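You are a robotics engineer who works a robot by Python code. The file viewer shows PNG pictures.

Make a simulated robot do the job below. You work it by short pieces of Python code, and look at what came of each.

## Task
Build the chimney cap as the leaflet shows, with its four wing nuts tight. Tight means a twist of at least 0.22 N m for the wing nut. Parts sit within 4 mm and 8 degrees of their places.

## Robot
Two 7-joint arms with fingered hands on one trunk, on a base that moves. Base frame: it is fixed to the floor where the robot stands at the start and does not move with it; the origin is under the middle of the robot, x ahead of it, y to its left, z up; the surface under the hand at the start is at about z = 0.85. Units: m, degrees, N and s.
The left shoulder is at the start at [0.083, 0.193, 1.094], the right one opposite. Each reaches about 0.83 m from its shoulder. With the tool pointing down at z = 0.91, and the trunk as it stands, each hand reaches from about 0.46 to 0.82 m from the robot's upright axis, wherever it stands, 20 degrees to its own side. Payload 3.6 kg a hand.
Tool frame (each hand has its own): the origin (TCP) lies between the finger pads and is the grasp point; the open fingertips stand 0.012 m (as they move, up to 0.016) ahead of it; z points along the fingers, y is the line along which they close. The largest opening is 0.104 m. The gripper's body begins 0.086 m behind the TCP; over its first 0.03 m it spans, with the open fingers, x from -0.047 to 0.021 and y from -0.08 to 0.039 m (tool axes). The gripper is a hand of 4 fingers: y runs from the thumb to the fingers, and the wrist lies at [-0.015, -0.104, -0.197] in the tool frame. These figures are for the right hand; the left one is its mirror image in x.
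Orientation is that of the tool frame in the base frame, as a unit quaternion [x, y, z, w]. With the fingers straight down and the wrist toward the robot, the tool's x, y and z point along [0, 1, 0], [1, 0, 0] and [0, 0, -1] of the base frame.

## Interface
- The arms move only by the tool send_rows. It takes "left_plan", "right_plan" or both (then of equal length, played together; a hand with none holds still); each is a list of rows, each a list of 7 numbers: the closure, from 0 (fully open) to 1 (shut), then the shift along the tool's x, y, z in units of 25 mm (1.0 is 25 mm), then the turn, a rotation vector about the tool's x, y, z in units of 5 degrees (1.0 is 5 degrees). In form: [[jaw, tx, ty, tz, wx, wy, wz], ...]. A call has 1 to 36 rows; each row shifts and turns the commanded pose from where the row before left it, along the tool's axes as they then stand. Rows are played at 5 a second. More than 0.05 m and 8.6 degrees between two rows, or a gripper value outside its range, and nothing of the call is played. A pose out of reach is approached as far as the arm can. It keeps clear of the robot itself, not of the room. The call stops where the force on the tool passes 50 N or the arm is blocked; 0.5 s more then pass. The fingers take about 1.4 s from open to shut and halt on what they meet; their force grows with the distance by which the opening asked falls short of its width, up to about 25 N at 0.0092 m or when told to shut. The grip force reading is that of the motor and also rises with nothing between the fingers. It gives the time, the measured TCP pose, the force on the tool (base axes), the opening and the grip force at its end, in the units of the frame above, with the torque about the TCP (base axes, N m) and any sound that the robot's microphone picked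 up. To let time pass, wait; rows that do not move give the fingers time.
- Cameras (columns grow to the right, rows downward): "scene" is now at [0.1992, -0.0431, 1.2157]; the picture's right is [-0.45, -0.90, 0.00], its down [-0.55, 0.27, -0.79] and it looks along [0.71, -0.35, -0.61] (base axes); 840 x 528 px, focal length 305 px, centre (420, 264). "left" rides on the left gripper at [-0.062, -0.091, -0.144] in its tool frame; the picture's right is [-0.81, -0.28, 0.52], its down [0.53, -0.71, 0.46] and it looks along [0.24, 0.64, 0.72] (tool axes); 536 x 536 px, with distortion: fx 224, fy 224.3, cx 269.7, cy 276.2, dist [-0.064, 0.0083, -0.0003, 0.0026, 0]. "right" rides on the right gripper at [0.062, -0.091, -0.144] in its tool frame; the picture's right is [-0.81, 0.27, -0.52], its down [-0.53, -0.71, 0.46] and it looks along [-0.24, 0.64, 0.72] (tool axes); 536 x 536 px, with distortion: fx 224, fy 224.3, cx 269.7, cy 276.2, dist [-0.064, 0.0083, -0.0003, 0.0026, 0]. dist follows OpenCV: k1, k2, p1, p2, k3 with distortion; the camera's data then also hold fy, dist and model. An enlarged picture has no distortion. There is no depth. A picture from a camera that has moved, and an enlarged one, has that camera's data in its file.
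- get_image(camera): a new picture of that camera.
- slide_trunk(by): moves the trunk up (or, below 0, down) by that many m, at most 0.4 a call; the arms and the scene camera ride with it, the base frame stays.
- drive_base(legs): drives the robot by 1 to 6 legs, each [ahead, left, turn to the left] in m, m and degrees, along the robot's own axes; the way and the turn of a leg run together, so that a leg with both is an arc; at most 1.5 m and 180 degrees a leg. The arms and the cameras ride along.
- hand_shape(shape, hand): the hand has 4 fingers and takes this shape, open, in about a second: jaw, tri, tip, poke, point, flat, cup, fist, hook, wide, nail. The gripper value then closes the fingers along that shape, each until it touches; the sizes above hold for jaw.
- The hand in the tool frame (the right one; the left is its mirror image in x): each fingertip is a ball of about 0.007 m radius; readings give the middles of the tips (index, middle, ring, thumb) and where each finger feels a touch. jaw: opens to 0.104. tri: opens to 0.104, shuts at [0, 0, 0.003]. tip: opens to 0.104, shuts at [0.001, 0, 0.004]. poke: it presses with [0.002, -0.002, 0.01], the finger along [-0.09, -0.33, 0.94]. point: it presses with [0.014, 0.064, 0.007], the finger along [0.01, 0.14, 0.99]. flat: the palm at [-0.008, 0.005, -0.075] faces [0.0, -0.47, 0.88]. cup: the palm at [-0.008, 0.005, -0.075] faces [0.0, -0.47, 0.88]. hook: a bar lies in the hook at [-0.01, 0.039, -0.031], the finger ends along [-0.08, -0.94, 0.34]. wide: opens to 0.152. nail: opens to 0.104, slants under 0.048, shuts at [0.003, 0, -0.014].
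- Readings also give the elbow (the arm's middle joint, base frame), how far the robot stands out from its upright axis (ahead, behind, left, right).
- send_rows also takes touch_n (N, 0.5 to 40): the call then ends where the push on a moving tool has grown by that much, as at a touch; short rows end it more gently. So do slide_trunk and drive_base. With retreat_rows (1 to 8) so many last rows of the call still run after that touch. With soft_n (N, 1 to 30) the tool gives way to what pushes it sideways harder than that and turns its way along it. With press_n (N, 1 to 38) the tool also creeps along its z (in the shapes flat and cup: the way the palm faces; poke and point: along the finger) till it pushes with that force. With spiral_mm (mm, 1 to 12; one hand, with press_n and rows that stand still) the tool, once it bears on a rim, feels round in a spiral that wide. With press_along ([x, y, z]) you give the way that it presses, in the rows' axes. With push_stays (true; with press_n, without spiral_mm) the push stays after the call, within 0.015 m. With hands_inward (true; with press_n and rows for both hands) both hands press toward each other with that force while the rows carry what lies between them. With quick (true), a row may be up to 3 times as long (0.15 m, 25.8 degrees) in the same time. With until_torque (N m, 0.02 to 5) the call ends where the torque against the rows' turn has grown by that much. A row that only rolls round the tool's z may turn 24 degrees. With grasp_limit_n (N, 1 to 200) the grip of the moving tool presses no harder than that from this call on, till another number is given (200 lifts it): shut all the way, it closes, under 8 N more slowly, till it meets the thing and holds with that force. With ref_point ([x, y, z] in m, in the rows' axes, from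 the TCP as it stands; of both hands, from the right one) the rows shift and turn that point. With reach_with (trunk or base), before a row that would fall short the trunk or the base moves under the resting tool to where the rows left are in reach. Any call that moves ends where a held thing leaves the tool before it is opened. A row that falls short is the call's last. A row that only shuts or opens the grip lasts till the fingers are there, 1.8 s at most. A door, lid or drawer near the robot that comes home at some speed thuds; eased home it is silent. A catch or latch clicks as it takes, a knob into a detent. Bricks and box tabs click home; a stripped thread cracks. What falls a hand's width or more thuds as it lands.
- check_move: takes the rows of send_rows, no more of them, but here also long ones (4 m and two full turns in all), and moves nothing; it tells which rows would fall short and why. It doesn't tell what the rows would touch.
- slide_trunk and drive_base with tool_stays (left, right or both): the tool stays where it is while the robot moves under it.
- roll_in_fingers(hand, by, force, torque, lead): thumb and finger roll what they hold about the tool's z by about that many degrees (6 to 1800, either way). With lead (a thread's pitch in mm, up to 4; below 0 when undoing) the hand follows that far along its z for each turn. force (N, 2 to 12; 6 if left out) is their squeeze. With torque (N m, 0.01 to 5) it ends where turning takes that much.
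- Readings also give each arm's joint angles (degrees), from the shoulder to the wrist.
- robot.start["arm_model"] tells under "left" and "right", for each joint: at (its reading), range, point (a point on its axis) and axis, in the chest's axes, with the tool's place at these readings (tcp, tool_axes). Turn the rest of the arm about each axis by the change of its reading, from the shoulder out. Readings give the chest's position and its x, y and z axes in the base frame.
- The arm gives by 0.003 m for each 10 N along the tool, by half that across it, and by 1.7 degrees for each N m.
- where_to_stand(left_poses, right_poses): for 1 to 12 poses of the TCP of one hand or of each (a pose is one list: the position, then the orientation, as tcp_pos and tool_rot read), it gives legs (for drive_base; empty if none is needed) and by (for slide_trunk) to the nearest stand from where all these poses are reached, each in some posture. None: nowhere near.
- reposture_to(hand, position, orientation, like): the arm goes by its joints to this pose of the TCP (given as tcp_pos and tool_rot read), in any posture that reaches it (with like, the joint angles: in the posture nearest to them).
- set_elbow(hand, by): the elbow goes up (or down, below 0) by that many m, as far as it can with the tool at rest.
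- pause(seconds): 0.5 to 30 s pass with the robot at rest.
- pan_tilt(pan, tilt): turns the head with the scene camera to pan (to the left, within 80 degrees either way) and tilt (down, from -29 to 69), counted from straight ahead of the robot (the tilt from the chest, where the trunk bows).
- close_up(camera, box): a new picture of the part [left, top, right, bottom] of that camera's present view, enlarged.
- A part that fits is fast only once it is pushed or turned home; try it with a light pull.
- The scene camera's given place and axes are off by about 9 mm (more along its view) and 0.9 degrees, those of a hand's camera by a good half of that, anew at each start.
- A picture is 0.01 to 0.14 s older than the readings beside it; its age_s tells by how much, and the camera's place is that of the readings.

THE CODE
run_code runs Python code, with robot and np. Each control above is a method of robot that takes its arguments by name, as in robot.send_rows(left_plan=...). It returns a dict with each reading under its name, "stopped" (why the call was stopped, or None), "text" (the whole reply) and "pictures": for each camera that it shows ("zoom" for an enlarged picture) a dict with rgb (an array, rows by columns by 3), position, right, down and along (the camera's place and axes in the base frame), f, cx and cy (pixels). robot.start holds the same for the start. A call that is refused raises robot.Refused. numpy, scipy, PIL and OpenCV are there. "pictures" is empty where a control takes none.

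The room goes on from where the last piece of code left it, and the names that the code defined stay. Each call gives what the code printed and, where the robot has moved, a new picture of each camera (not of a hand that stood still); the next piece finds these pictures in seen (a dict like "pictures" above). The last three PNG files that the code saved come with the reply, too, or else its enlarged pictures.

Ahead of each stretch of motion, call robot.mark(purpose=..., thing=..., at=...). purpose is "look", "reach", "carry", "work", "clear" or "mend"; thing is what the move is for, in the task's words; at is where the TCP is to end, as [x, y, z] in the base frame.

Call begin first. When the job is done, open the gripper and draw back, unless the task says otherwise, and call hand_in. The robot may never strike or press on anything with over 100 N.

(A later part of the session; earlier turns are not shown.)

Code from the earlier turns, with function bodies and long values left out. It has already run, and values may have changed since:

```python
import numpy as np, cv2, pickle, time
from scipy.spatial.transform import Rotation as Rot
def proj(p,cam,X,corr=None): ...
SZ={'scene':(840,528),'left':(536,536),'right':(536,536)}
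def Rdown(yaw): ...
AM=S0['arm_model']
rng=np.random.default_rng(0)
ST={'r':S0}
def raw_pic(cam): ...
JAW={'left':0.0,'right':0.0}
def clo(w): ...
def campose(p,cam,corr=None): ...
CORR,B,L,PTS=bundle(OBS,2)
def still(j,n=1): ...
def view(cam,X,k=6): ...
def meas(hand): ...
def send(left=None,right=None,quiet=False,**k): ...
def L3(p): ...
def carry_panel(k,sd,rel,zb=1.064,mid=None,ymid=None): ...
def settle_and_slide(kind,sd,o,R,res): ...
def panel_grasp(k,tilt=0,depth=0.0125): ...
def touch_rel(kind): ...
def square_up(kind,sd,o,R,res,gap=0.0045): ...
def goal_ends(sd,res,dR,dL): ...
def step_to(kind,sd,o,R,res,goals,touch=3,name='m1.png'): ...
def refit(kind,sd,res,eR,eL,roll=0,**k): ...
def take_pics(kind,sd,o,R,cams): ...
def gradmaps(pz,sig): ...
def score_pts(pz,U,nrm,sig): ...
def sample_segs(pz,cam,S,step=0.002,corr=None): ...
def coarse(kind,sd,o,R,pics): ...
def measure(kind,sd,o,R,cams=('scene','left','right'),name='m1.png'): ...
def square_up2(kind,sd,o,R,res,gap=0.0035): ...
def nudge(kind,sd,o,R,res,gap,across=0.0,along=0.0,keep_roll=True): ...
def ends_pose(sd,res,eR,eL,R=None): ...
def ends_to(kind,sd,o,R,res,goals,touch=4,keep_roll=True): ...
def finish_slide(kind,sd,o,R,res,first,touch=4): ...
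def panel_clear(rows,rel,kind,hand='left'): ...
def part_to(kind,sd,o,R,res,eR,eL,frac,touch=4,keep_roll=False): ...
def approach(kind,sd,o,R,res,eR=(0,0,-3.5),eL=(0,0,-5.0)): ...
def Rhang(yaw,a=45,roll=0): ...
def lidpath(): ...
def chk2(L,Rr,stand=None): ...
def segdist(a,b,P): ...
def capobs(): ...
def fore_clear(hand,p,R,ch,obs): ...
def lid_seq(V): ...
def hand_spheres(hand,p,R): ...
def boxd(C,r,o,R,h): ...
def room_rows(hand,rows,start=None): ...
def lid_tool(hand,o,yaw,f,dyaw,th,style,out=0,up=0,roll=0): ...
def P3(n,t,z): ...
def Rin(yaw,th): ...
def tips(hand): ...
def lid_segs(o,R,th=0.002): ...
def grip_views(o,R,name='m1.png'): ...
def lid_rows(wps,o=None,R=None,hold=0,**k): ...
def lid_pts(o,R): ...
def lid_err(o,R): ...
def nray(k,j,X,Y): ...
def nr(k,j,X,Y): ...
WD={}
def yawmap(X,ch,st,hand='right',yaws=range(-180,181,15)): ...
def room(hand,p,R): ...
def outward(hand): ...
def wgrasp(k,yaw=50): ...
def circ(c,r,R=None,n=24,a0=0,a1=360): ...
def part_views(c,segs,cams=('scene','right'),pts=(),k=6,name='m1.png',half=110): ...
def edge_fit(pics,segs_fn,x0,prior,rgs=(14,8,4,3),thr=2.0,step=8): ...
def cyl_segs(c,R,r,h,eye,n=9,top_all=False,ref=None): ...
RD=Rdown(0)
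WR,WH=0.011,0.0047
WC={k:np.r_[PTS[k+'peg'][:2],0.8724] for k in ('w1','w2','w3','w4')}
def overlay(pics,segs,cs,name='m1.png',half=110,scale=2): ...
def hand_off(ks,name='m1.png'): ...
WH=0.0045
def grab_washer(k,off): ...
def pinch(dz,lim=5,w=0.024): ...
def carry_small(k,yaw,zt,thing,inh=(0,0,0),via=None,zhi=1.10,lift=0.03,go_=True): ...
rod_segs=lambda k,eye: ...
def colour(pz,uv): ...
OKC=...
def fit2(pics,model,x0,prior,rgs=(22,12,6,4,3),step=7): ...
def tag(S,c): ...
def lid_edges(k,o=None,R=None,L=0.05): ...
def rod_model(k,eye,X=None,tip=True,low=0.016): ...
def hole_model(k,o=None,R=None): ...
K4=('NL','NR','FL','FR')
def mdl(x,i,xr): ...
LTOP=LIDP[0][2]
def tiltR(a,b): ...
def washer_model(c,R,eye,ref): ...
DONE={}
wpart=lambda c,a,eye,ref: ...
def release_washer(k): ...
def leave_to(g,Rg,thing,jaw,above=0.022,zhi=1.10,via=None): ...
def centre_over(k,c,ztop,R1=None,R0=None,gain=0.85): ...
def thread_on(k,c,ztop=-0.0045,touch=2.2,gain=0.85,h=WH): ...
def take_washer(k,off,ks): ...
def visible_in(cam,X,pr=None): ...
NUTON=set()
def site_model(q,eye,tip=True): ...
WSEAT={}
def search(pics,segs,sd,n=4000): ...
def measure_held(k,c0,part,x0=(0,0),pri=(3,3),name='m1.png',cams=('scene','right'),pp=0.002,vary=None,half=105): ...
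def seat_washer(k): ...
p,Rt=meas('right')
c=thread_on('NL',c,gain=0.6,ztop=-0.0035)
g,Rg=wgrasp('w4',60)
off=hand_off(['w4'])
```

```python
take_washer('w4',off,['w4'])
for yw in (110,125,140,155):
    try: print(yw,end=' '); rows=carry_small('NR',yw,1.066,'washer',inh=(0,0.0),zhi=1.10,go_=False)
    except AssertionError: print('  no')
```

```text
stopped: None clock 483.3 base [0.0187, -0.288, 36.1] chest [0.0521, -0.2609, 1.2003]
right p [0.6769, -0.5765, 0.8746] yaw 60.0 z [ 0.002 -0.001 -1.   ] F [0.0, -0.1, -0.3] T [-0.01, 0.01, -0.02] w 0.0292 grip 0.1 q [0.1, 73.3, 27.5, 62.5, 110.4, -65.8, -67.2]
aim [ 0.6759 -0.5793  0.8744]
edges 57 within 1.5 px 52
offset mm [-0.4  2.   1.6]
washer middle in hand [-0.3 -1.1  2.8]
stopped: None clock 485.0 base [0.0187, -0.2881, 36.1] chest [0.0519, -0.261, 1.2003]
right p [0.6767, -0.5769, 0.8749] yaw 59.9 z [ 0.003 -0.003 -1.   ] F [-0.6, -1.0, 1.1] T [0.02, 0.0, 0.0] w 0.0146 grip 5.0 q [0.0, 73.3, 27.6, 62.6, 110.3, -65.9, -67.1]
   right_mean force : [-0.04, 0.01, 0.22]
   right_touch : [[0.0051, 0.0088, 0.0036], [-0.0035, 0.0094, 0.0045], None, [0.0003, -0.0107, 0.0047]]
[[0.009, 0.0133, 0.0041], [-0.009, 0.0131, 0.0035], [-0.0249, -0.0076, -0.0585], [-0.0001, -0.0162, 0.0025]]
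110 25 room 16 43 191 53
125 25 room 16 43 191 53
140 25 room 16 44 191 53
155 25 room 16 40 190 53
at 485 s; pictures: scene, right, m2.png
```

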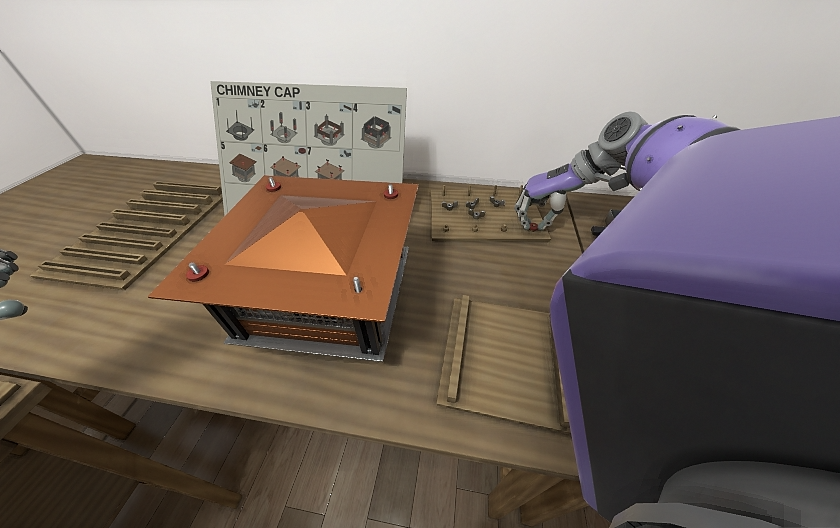

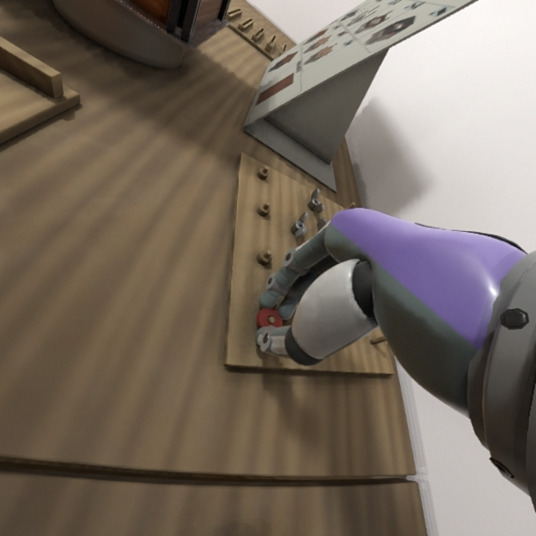

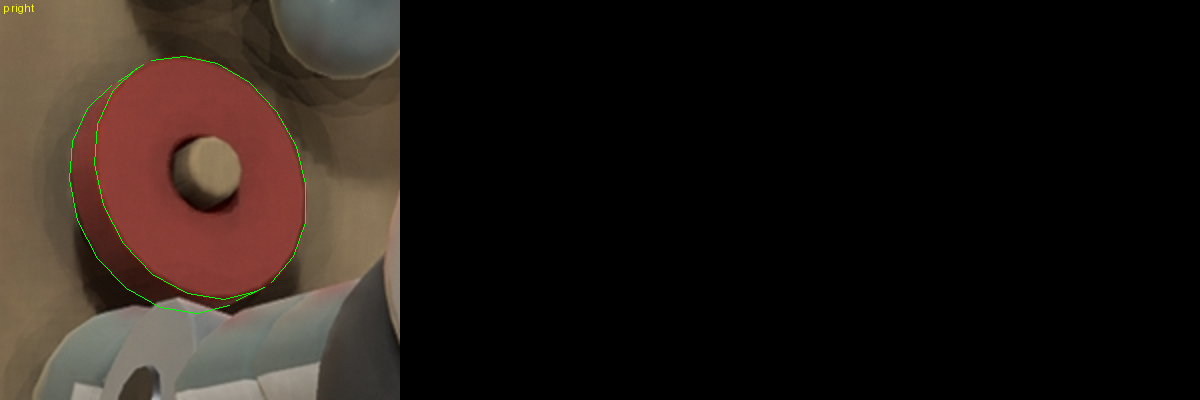

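```python
t,Rt=carry_small('NR',115,1.067,'washer',inh=(0,-0.0005),zhi=1.10)
p,Rt=meas('right'); c,ang=measure_held('NR',p+Rt@np.array([0,-0.0005,-0.0005]),wpart,cams=('scene','right','left'))
```

```text
25 room 17 43 191 53
stopped: stopped in row 4 (right hand): the held thing left the tool; the commanded pose is now the measured one clock 486.2 base [0.0188, -0.2881, 36.1] chest [0.0524, -0.261, 1.2003]
right p [0.6761, -0.5763, 0.8883] yaw 59.9 z [ 0.001 -0.002 -1.   ] F [-0.2, -0.2, 0.3] T [0.01, -0.01, 0.01] w 0.0116 grip 5.0 q [-2.1, 73.4, 31.7, 64.1, 109.0, -67.4, -65.3]
   stopped in row 4 (right hand) : the held thing left the tool; the commanded pose is now the measured one
Traceback (most recent call last):
  File "code228", line 1, in <module>
    t,Rt=carry_small('NR',115,1.067,'washer',inh=(0,-0.0005),zhi=1.10)
         ~~~~~~~~~~~^^^^^^^^^^^^^^^^^^^^^^^^^^^^^^^^^^^^^^^^^^^^^^^^^^
  File "code208", line 12, in carry_small
    r=send(right=rows); assert not r['stopped']; print(r['right_fingertips'],r['right_elbow']); return t,Rt
                               ^^^^^^^^^^^^^^^^
AssertionError
at 486 s; pictures: scene, right
```

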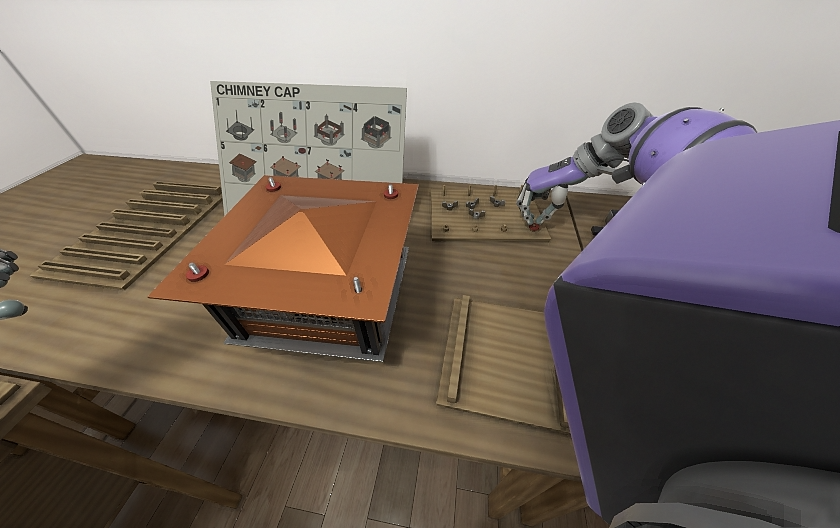

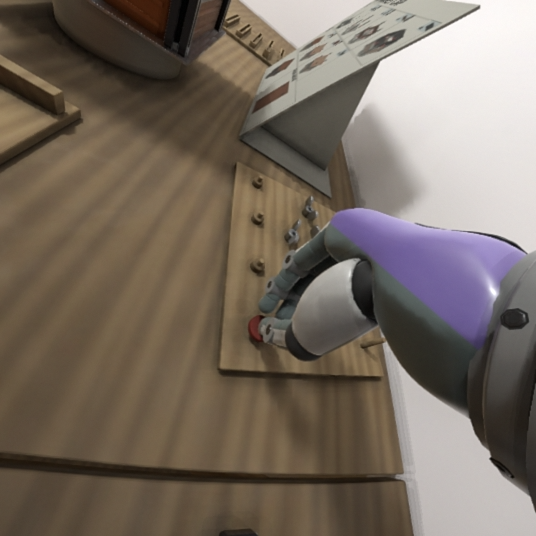

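```python
m=part_views(WC['w4'],circ(WC['w4'],WR),pts=tips('right')[[0,1,3]]); print(ST['r']['right_fingertips'])
```

```text
[[0.0082, 0.0086, 0.0034], [-0.0082, 0.0082, 0.0022], [-0.025, -0.0047, -0.0639], [0.0013, -0.0093, 0.0016]]
at 487 s; pictures: m1.png
```

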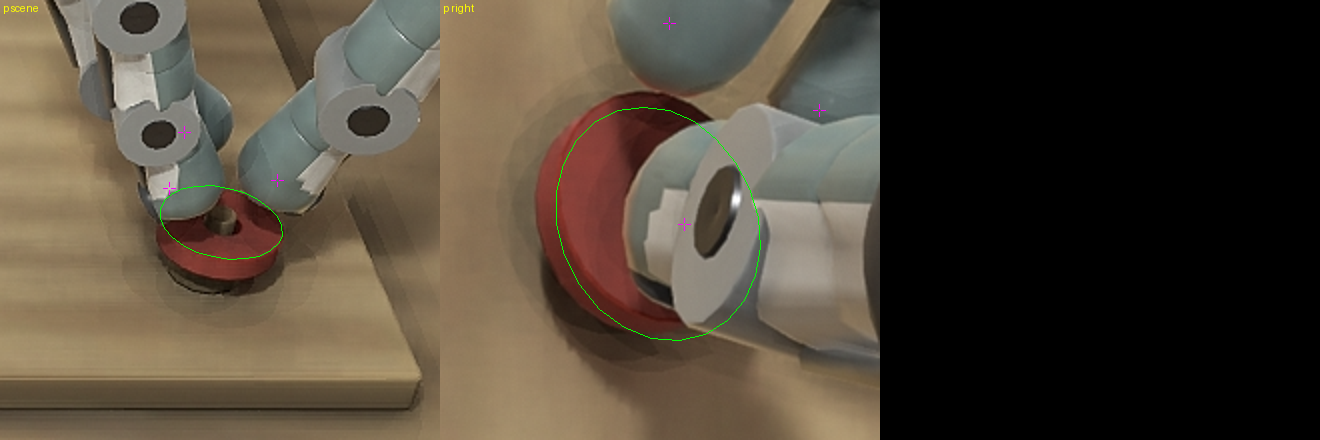

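```python
robot.mark(purpose='mend',thing='washer',at=L3(np.r_[WC['w4'][:2],0.8732]))
send(right=still(clo(0.032)),quiet=True)
def hand_off(ks,name='m1.png',pegs=()):
    pics=[('right',view('right',WC[k],4.5)) for k in list(ks)+list(pegs)]; eye=campose(pics[0][1],'right')[0]; kk=list(ks)+list(pegs)
    fn=lambda x,i,x0=None:cyl_segs(WC[kk[i]]+x,RD,WR,WH,eye,top_all=True,ref=(WC[kk[i]],RD)) if i<len(ks) else circ(WC[kk[i]]+x+[0,0,0.0025],0.0026,RD,6)
    x=edge_fit(pics,fn,np.zeros(3),[0.0015,0.0015,0.0004],rgs=(14,8,4,3) if not pegs else (10,6,4,3))
    overlay(pics,[fn(x,i) for i in range(len(kk))],[WC[k] for k in kk],name,half=100); print('offset mm',np.round(x*1000,1)); return x
off=hand_off(['w4'],'m2.png',pegs=['w3','w2'])
p,Rt=meas('right'); print('washer middle in hand',np.round(Rt.T@(WC['w4']+off-[0,0,WH/2]-p)*1000,1))
```

```text
edges 67 within 1.5 px 65
offset mm [-0.2  1.4  0.9]
washer middle in hand [-1.8 -1.  17.4]
at 488 s; pictures: scene, right, m2.png
```

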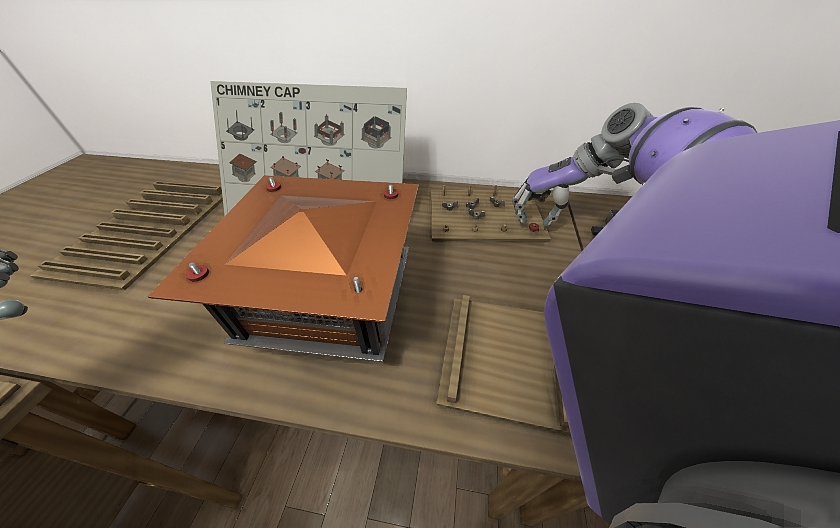

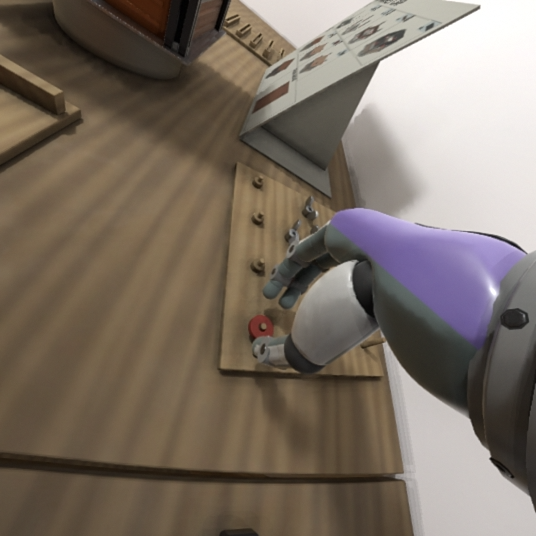

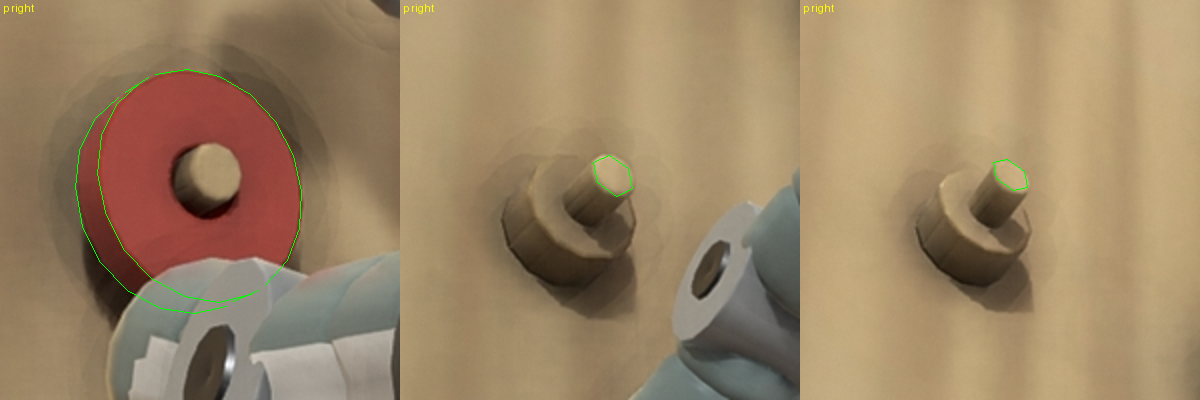

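```python
g,Rg=grab_washer('w4',off+[0,0,-0.0006])
off2=hand_off(['w4'],'m2.png',pegs=['w3','w2']); p,Rt=meas('right'); inh=Rt.T@(WC['w4']+off2-[0,0,WH/2]-p); print('washer middle in hand',np.round(inh*1000,1),ST['r']['right_fingertips'])
```

```text
stopped: None clock 489.0 base [0.0187, -0.2881, 36.1] chest [0.052, -0.261, 1.2003]
right p [0.6774, -0.5785, 0.8749] yaw 59.7 z [ 0.  0. -1.] F [-0.1, 0.0, -0.4] T [0.01, -0.02, 0.03] w 0.0335 grip 0.1 q [1.2, 73.3, 26.7, 62.0, 110.2, -66.1, -67.4]
aim [ 0.6764 -0.5788  0.8738]
edges 76 within 1.5 px 73
offset mm [-0.7  1.3  1.5]
washer middle in hand [ 1.1 -0.4  3.2] [[0.0092, 0.0232, 0.004], [-0.0085, 0.0234, 0.0042], [-0.0248, -0.007, -0.0552], [-0.0003, -0.0239, 0.0031]]
at 489 s; pictures: scene, right, m2.png
```

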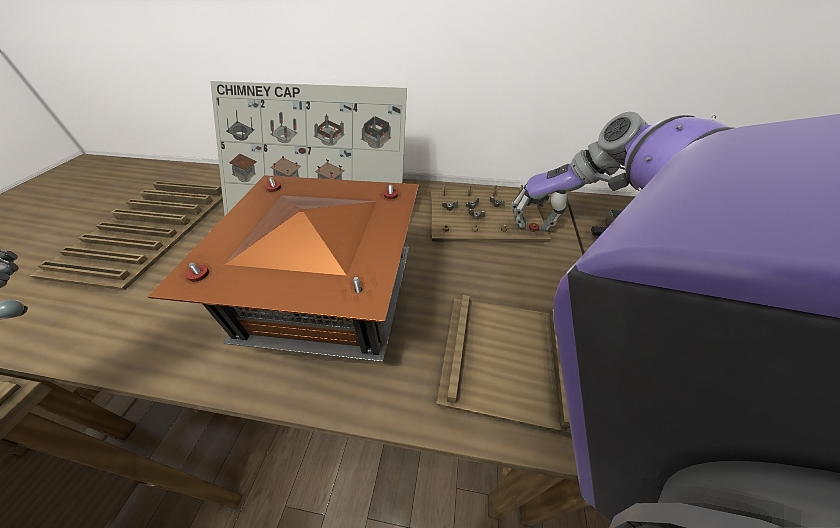

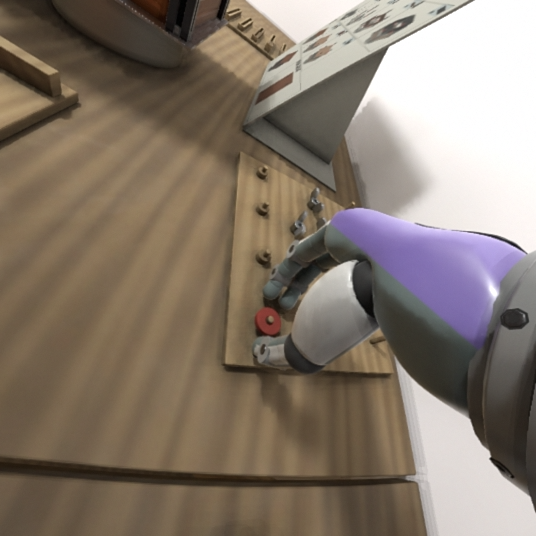

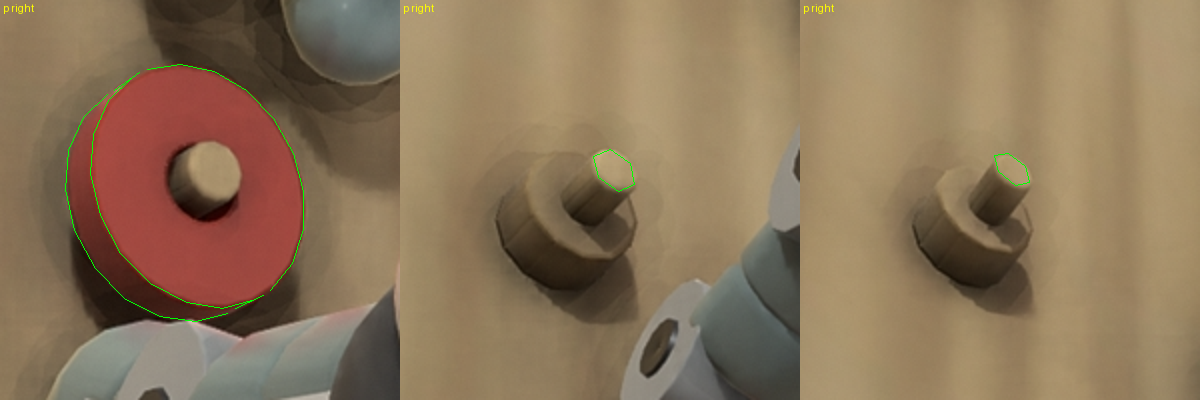

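```python
r=send(right=[[clo(0.028),0.0009/0.025,-0.0008/0.025,0.001/0.025,0,0,0]]+still(clo(0.024))+still(1.0,2),grasp_limit_n=6); print(r['right_fingertips'])
assert r.get('right_touch') and sum(t is not None for t in r['right_touch'])==3
robot.mark(purpose='carry',thing='washer',at=L3(PTS['tNR']-[0,0,0.005]))
r=send(right=[[1.0,0,0,-d/0.025,0,0,0] for d in (0.001,0.002,0.002,0.003)]); assert not r['stopped'] and sum(t is not None for t in r['right_touch'])==3
t,Rt=carry_small('NR',115,1.067,'washer',inh=(0,-0.0005),zhi=1.10,lift=0.022)
p,Rt=meas('right'); c,ang=measure_held('NR',p+Rt@np.array([0,-0.0005,-0.0005]),wpart,cams=('scene','right','left'))
```

```text
stopped: None clock 491.3 base [0.0187, -0.2881, 36.1] chest [0.052, -0.261, 1.2003]
right p [0.6758, -0.578, 0.8728] yaw 59.7 z [ 0.  0. -1.] F [-0.5, 0.2, 0.1] T [0.0, 0.01, -0.02] w 0.0169 grip 5.7 q [0.6, 72.9, 27.5, 62.3, 109.8, -66.1, -67.4]
   right_mean force : [0.28, 0.36, 0.13]
   right_touch : [[0.0048, 0.0086, 0.0031], [-0.0054, 0.0097, 0.0041], None, [0.0, -0.0111, 0.0034]]
[[0.0093, 0.0127, 0.0033], [-0.0093, 0.0129, 0.0036], [-0.0249, -0.0064, -0.0584], [0.0001, -0.0168, 0.003]]
stopped: None clock 492.5 base [0.0187, -0.288, 36.1] chest [0.052, -0.261, 1.2003]
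right p [0.6767, -0.5777, 0.8799] yaw 59.7 z [ 0.  0. -1.] F [0.2, -0.1, -0.5] T [0.04, 0.03, -0.02] w 0.0152 grip 6.1 q [-0.7, 73.0, 29.8, 63.1, 109.3, -67.0, -66.4]
   right_touch : [[0.0041, 0.0083, 0.0042], [-0.0054, 0.0085, 0.0044], None, [-0.0004, -0.0112, 0.003]]
24 room 17 47 191 55
stopped: None clock 497.7 base [0.0187, -0.2881, 36.1] chest [0.0507, -0.2606, 1.2016]
right p [0.4045, -0.2131, 1.0669] yaw 115.2 z [ 0.002 -0.002 -1.   ] F [-0.1, 0.6, 0.1] T [0.03, 0.0, 0.0] w 0.0164 grip 4.2 q [-18.3, 106.5, 54.2, 129.5, 123.4, -56.8, -32.9]
   right_mean force : [-0.08, 0.28, 0.03]
   right_touch : [[0.0063, 0.0091, 0.0043], [-0.0057, 0.0094, 0.0025], None, [-0.0003, -0.0107, 0.0023]]
[[0.0083, 0.013, 0.0042], [-0.0101, 0.0132, 0.0042], [-0.0257, -0.0036, -0.0664], [0.0, -0.0161, 0.002]] [0.4263, -0.5899, 1.2597]
edges per picture {0: 131, 1: 95, 2: 17} within 1.5 px 240/243
top - rod tip mm [-1.2 -0.3  8.9] sd [0.09 0.06 0.11] angles [-0.8 -1.2] views off [ 0.   0.   0.   0.5  1.5  1.8  0.6 -0.4 -0.5] in hand [-1.2 -0.5 -1.1]
at 498 s; pictures: scene, right, m1.png
```

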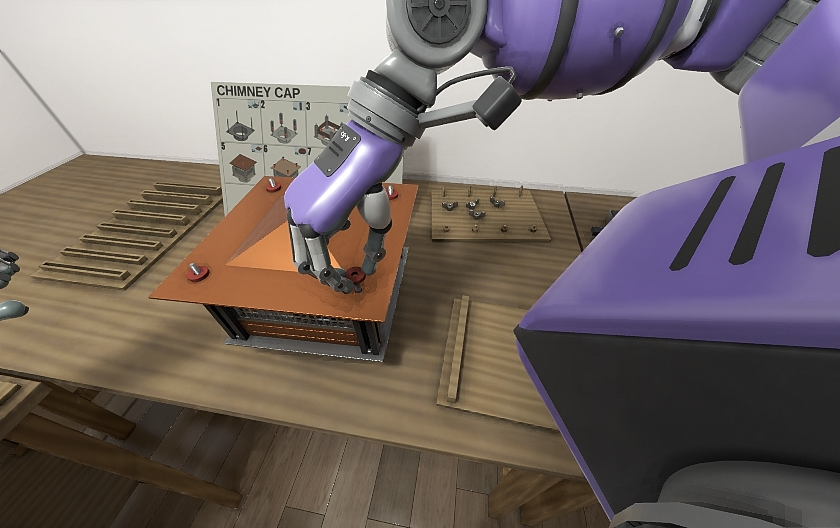

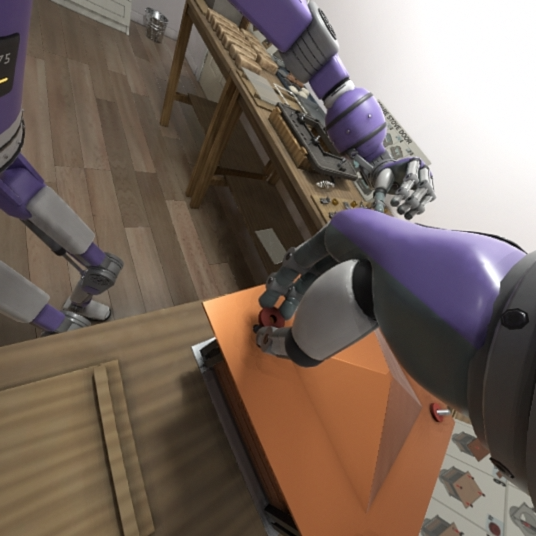

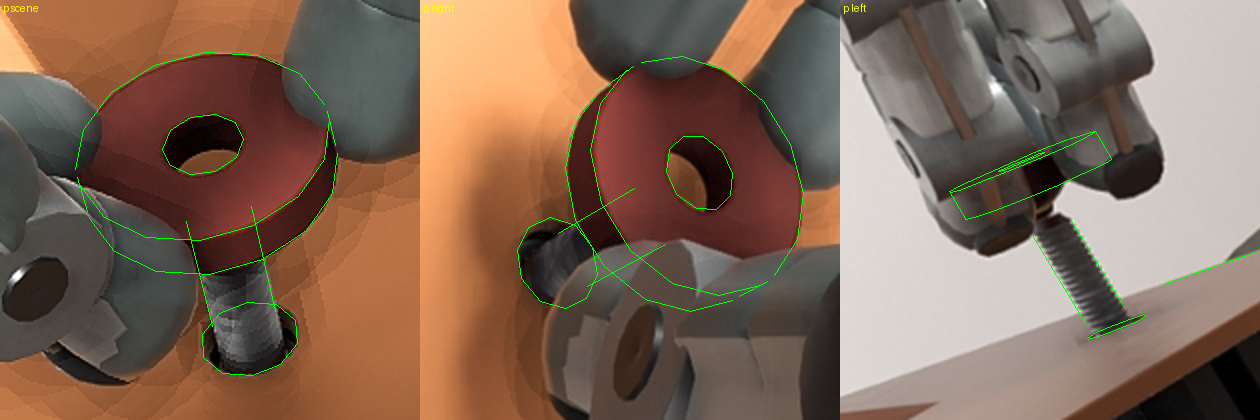

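```python
c,ang=measure_held('NR',centre_over('NR',c,WH+0.0015,gain=0.7),wpart,cams=('scene','right','left'),name='m2.png')
if np.linalg.norm((c-PTS['tNR'])[:2])<0.0025:
    c=thread_on('NR',c,gain=0.75,ztop=-0.0035)
    m=part_views(c,circ(c,WR),pts=[PTS['tNR']])
```

```text
stopped: None clock 498.6 base [0.0187, -0.288, 36.1] chest [0.0507, -0.2605, 1.2016]
right p [0.4035, -0.2139, 1.0633] yaw 115.2 z [ 0.002 -0.002 -1.   ] F [0.2, 0.0, 0.1] T [0.02, 0.01, -0.01] w 0.0158 grip 4.1 q [-18.5, 106.4, 53.9, 129.6, 123.0, -56.4, -33.0]
   right_mean force : [0.06, 0.07, -0.33]
   right_touch : [[0.0043, 0.0092, 0.0035], [-0.0048, 0.0084, 0.004], None, [0.0005, -0.0108, 0.0029]]
edges per picture {0: 128, 1: 96, 2: 18} within 1.5 px 238/242
top - rod tip mm [-1.3 -0.6  6.1] sd [0.09 0.06 0.11] angles [-1.1 -2.4] views off [ 0.   0.1  0.1 -0.1  1.7  0.6  1.1 -0.1 -0.7] in hand [-1.7 -0.  -0.7]
stopped: None clock 500.5 base [0.0187, -0.2881, 36.1] chest [0.0507, -0.2605, 1.2015]
right p [0.406, -0.2123, 1.0532] yaw 115.2 z [ 0.002 -0.002 -1.   ] F [-0.3, 1.2, -0.3] T [-0.01, -0.01, 0.0] w 0.0158 grip 4.4 q [-19.5, 106.4, 53.0, 129.7, 122.0, -55.2, -33.5]
   right_touch : [[0.005, 0.0089, 0.0045], [-0.0049, 0.0089, 0.0038], None, [-0.0004, -0.0108, 0.0027]]
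at 501 s; pictures: scene, right, m2.png, m1.png
```

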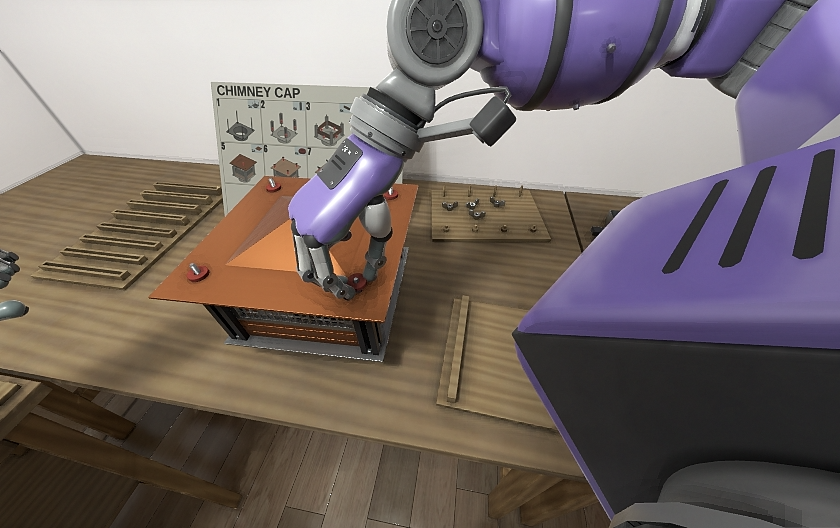

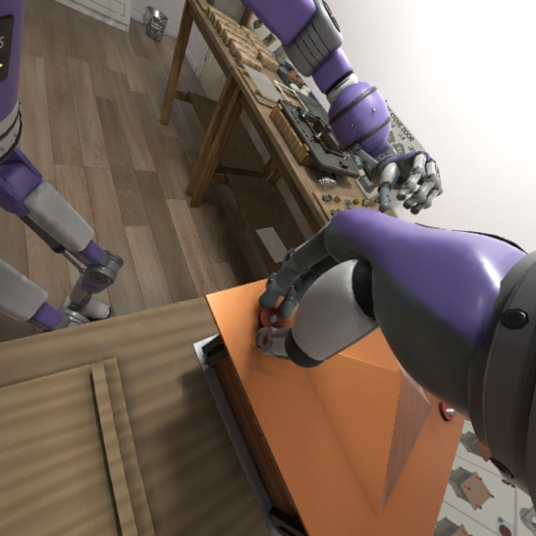

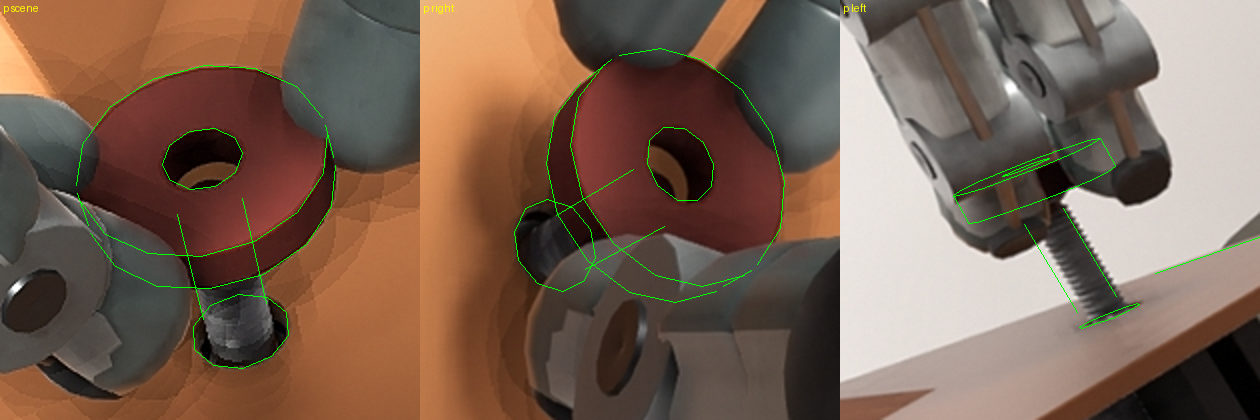

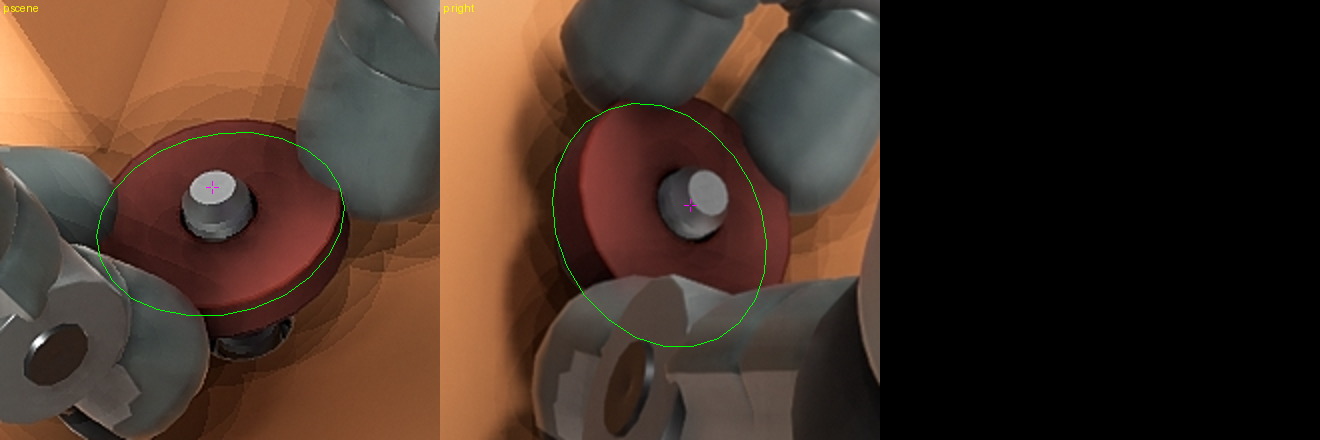

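```python
release_washer('NR')
WP=np.array([(6.7,-0.3),(10.7,8.2),(17.6,8.2),(19.4,6.2),(18.6,-1.8),(6.7,-9.4)])/1000; WTH=0.0032; HR,HH=0.0067,0.011
def nutR(a):  # a: two tilts and the wing line's yaw
    return Rot.from_rotvec(np.radians([a[0],a[1],0])).as_matrix()@Rdown(a[2]-90)
def nut_model(c,a,eye,ref,wp=None,th=None,hr=None,hh=None,cls='any'):
    wp=WP if wp is None else wp; th=th or WTH; R=nutR(a); c0,R0=(c,R) if ref is None else (ref[0],nutR(ref[1])); v=R0.T@(eye-c0)
    S=cyl_segs(c,R,hr or HR,hh or HH,eye,n=5,top_all=True,ref=(c0,R0))+(circ(c,0.0032,R,8) if v[2]<-0.2*np.linalg.norm(v) else [])
    for s in (1,-1):
        for i in range(len(wp)-1):
            d=WP[i+1]-WP[i]; mo=np.array([-s*d[1],0,-d[0]]); y=np.sign(v[1])*th/2*(-1 if mo@v>0 else 1)
            S.append(tuple(c+R@np.array([s*q[0],y,-q[1]]) for q in (wp[i],wp[i+1])))
    return tag(S,cls)
NK=('n1','n2','n3','n4'); pics=[('scene',view('scene',PTS[k+'top'])) for k in NK]; eye=campose(pics[0][1],'scene')[0]
def mdl(x,i,xr):
    k=NK[i]; q=x[3*i:3*i+3]; q0=xr[3*i:3*i+3]
    return nut_model(PTS[k+'top']+[q[0],q[1],0],(0,0,WD[k]+q[2]),eye,(PTS[k+'top'],(0,0,WD[k]+q0[2])),wp=WP+x[12:24].reshape(-1,2),hr=HR+x[24],hh=HH+x[25])
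x,sd=fit2(pics,mdl,np.zeros(26),[0.001,0.001,4]*4+[0.0005]*14,rgs=(10,8,6,6),step=4)
print(np.round(x[:12].reshape(4,3)*[1e3,1e3,1],1),np.round((WP+x[12:24].reshape(-1,2))*1000,1).tolist(),x[24:])
m=overlay(pics,[[s[:2] for s in mdl(x,i,x)] for i in range(4)],[PTS[k+'top'] for k in NK],half=66,scale=3)
```

```text
edges per picture {0: 68, 1: 62, 2: 68, 3: 68} within 1.5 px 240/266
[[-0.5 -0.3  0.1]
 [-0.3 -0.3 -0.9]
 [-0.3 -0.2  2. ]
 [-0.  -0.1 -4.5]] [[6.3, -0.2], [9.0, 6.0], [17.6, 6.8], [19.7, 6.2], [18.9, -2.3], [6.6, -9.3]] [0.0004 0.0001]
at 502 s; pictures: scene, right, m2.png, m1.png
```

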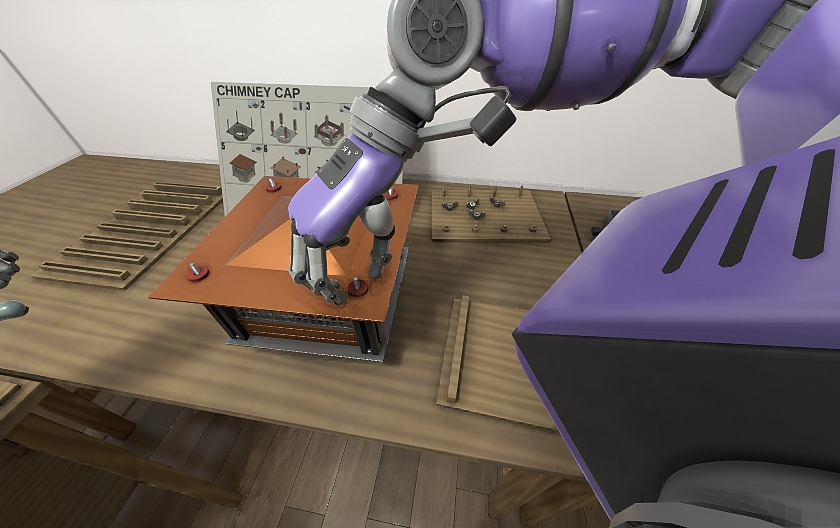

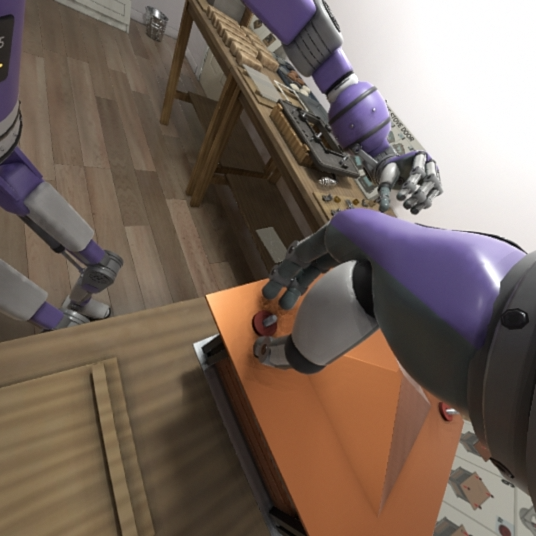

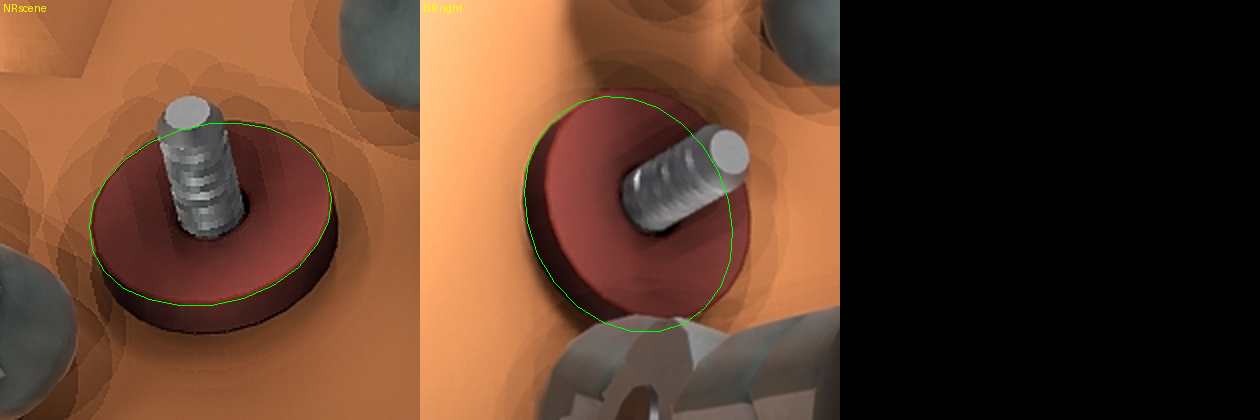

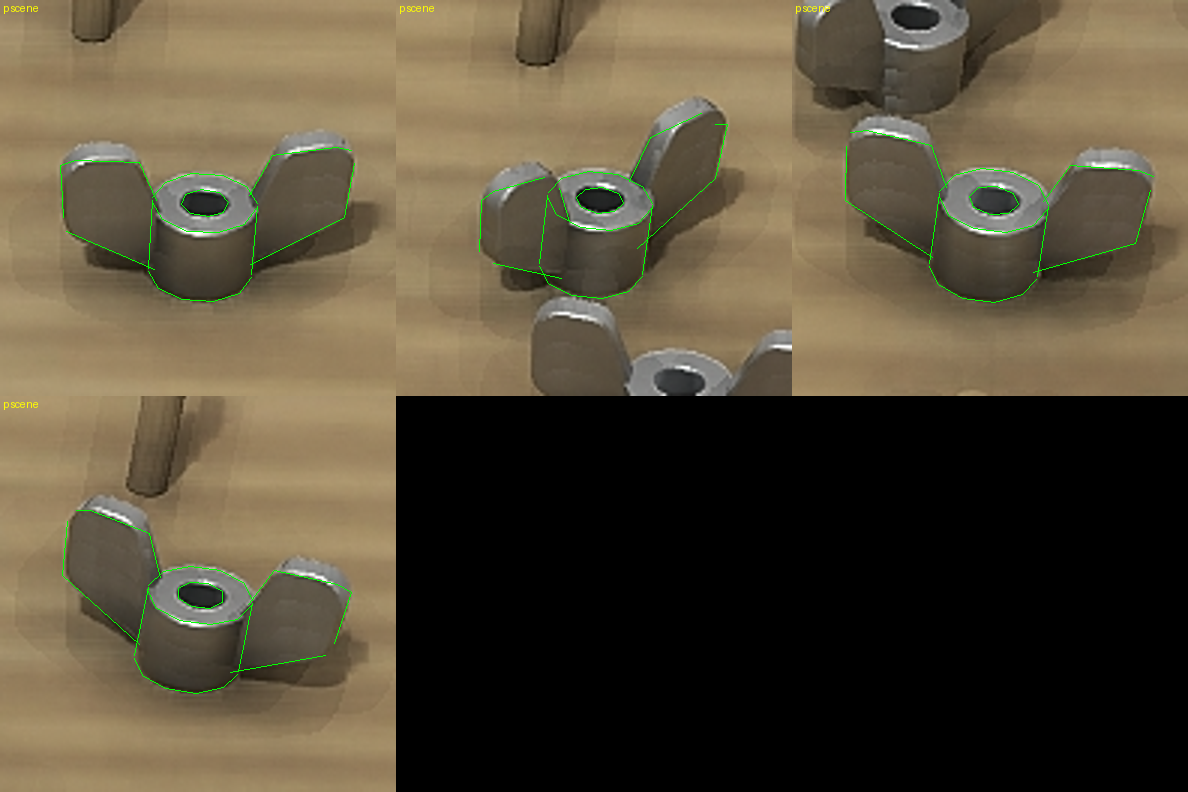

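```python
import inspect
import time
from PIL import Image
r=robot.get_image(camera='scene'); Image.fromarray(r['pictures']['scene']['rgb']).resize((1680,1056),Image.LANCZOS).save('s.png')
print(r['text'][:1500])
```

```text
taken
at 502 s; pictures: s.png
```

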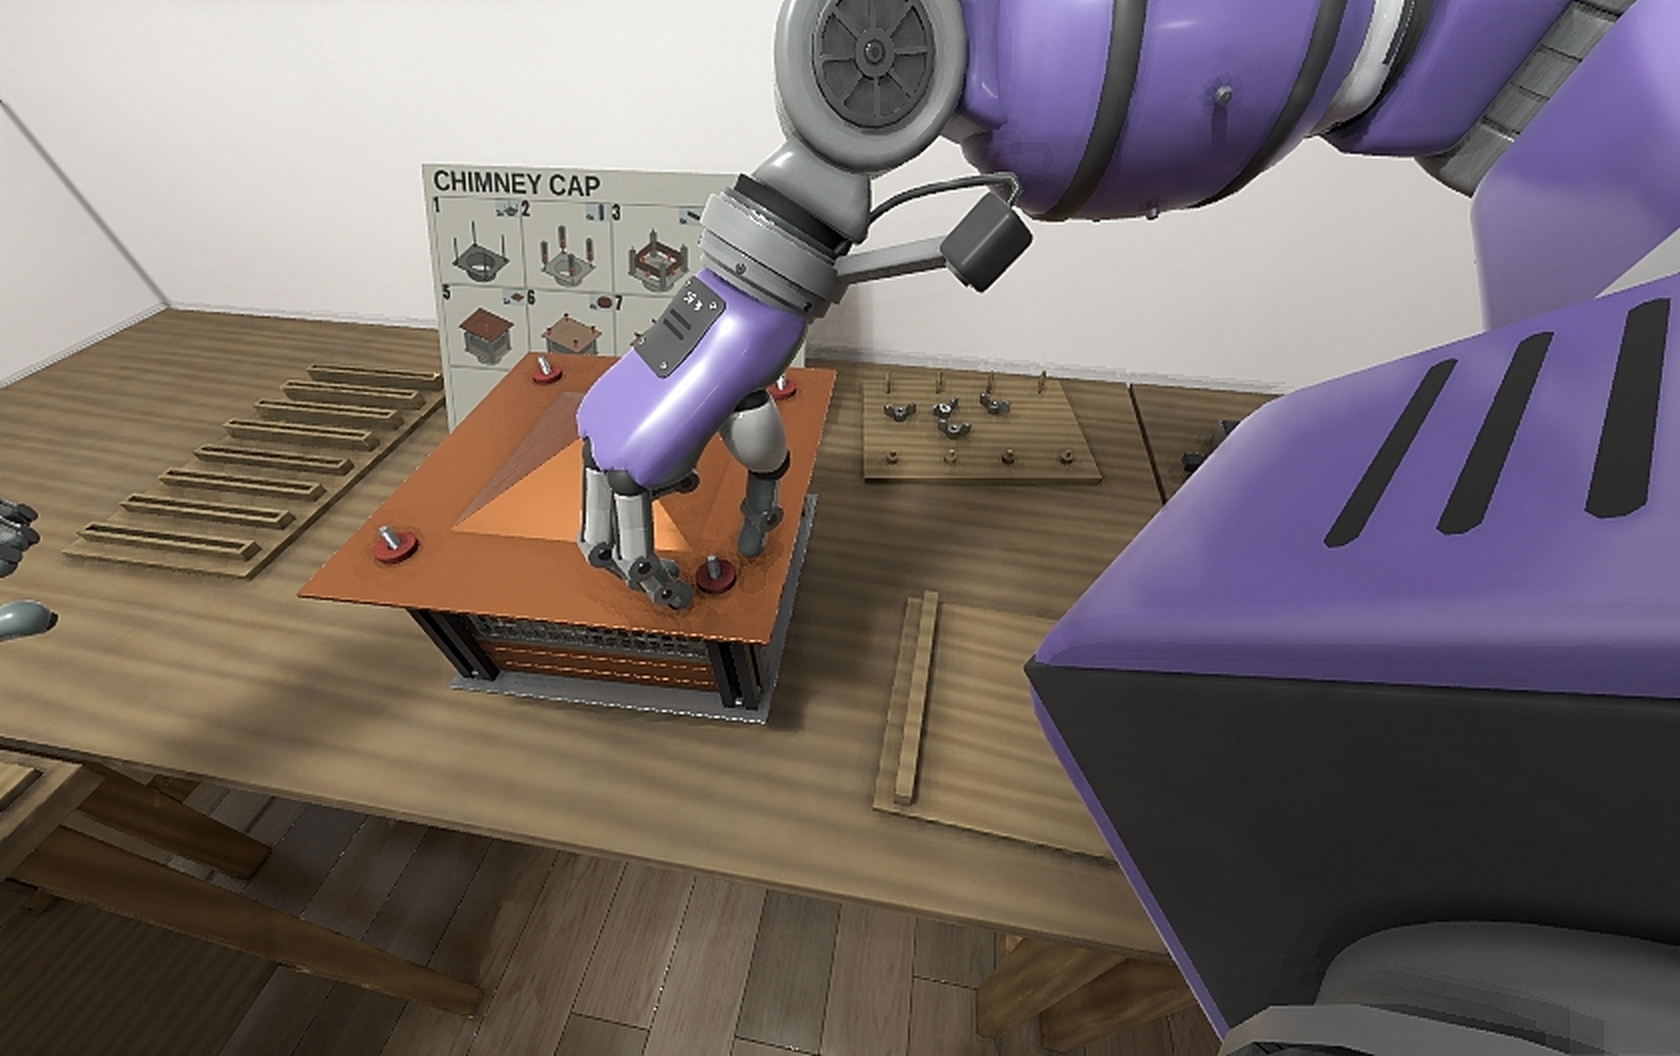

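```python
print(ST['r']['right_fingertips'],ST['r']['right_width'],JAW)
print(AM['right']['range'])
pz=view('scene',np.array([0.78,-0.47,0.87]),6); Image.fromarray(pz['rgb']).resize((1680,1056),Image.LANCZOS).save('s.png')
print([k for k in PTS])
print(OKC.keys())
```

```text
[[0.0093, 0.0228, 0.0042], [-0.0087, 0.0224, 0.004], [-0.0245, -0.0068, -0.0562], [-0.0008, -0.0239, 0.0036]] 0.0315 {'left': 0.8076923076923077, 'right': 0.6923076923076923}
[[-66.0, 170.0], [-23.0, 147.0], [-147.0, 147.0], [2.0, 144.0], [-164.0, 164.0], [-115.0, 115.0], [-172.0, 172.0]]
['tNL', 'cNL', 'hNL', 'lNL', 'tNR', 'cNR', 'hNR', 'lNR', 'tFL', 'cFL', 'hFL', 'lFL', 'tFR', 'cFR', 'hFR', 'lFR', 'leafBL', 'leafTL', 'leafTR', 'n1top', 'n2top', 'n3top', 'n4top', 'p1bNL', 'p1bNR', 'p1top', 'p2bNL', 'p2top', 'p3top', 'p4top', 'w1peg', 'w2peg', 'w3peg', 'w4peg', 's1R', 's2R', 's3R', 's4R', 'm1R', 'm2R', 'm3R', 's1L', 's2L', 's3L', 's4L', 'm1L', 'm2L', 'm3L', 'm4L', 'm4R']
dict_keys(['w', 'wx', 'rod', 'lid', 'n', 'any'])
at 502 s; pictures: s.png
```

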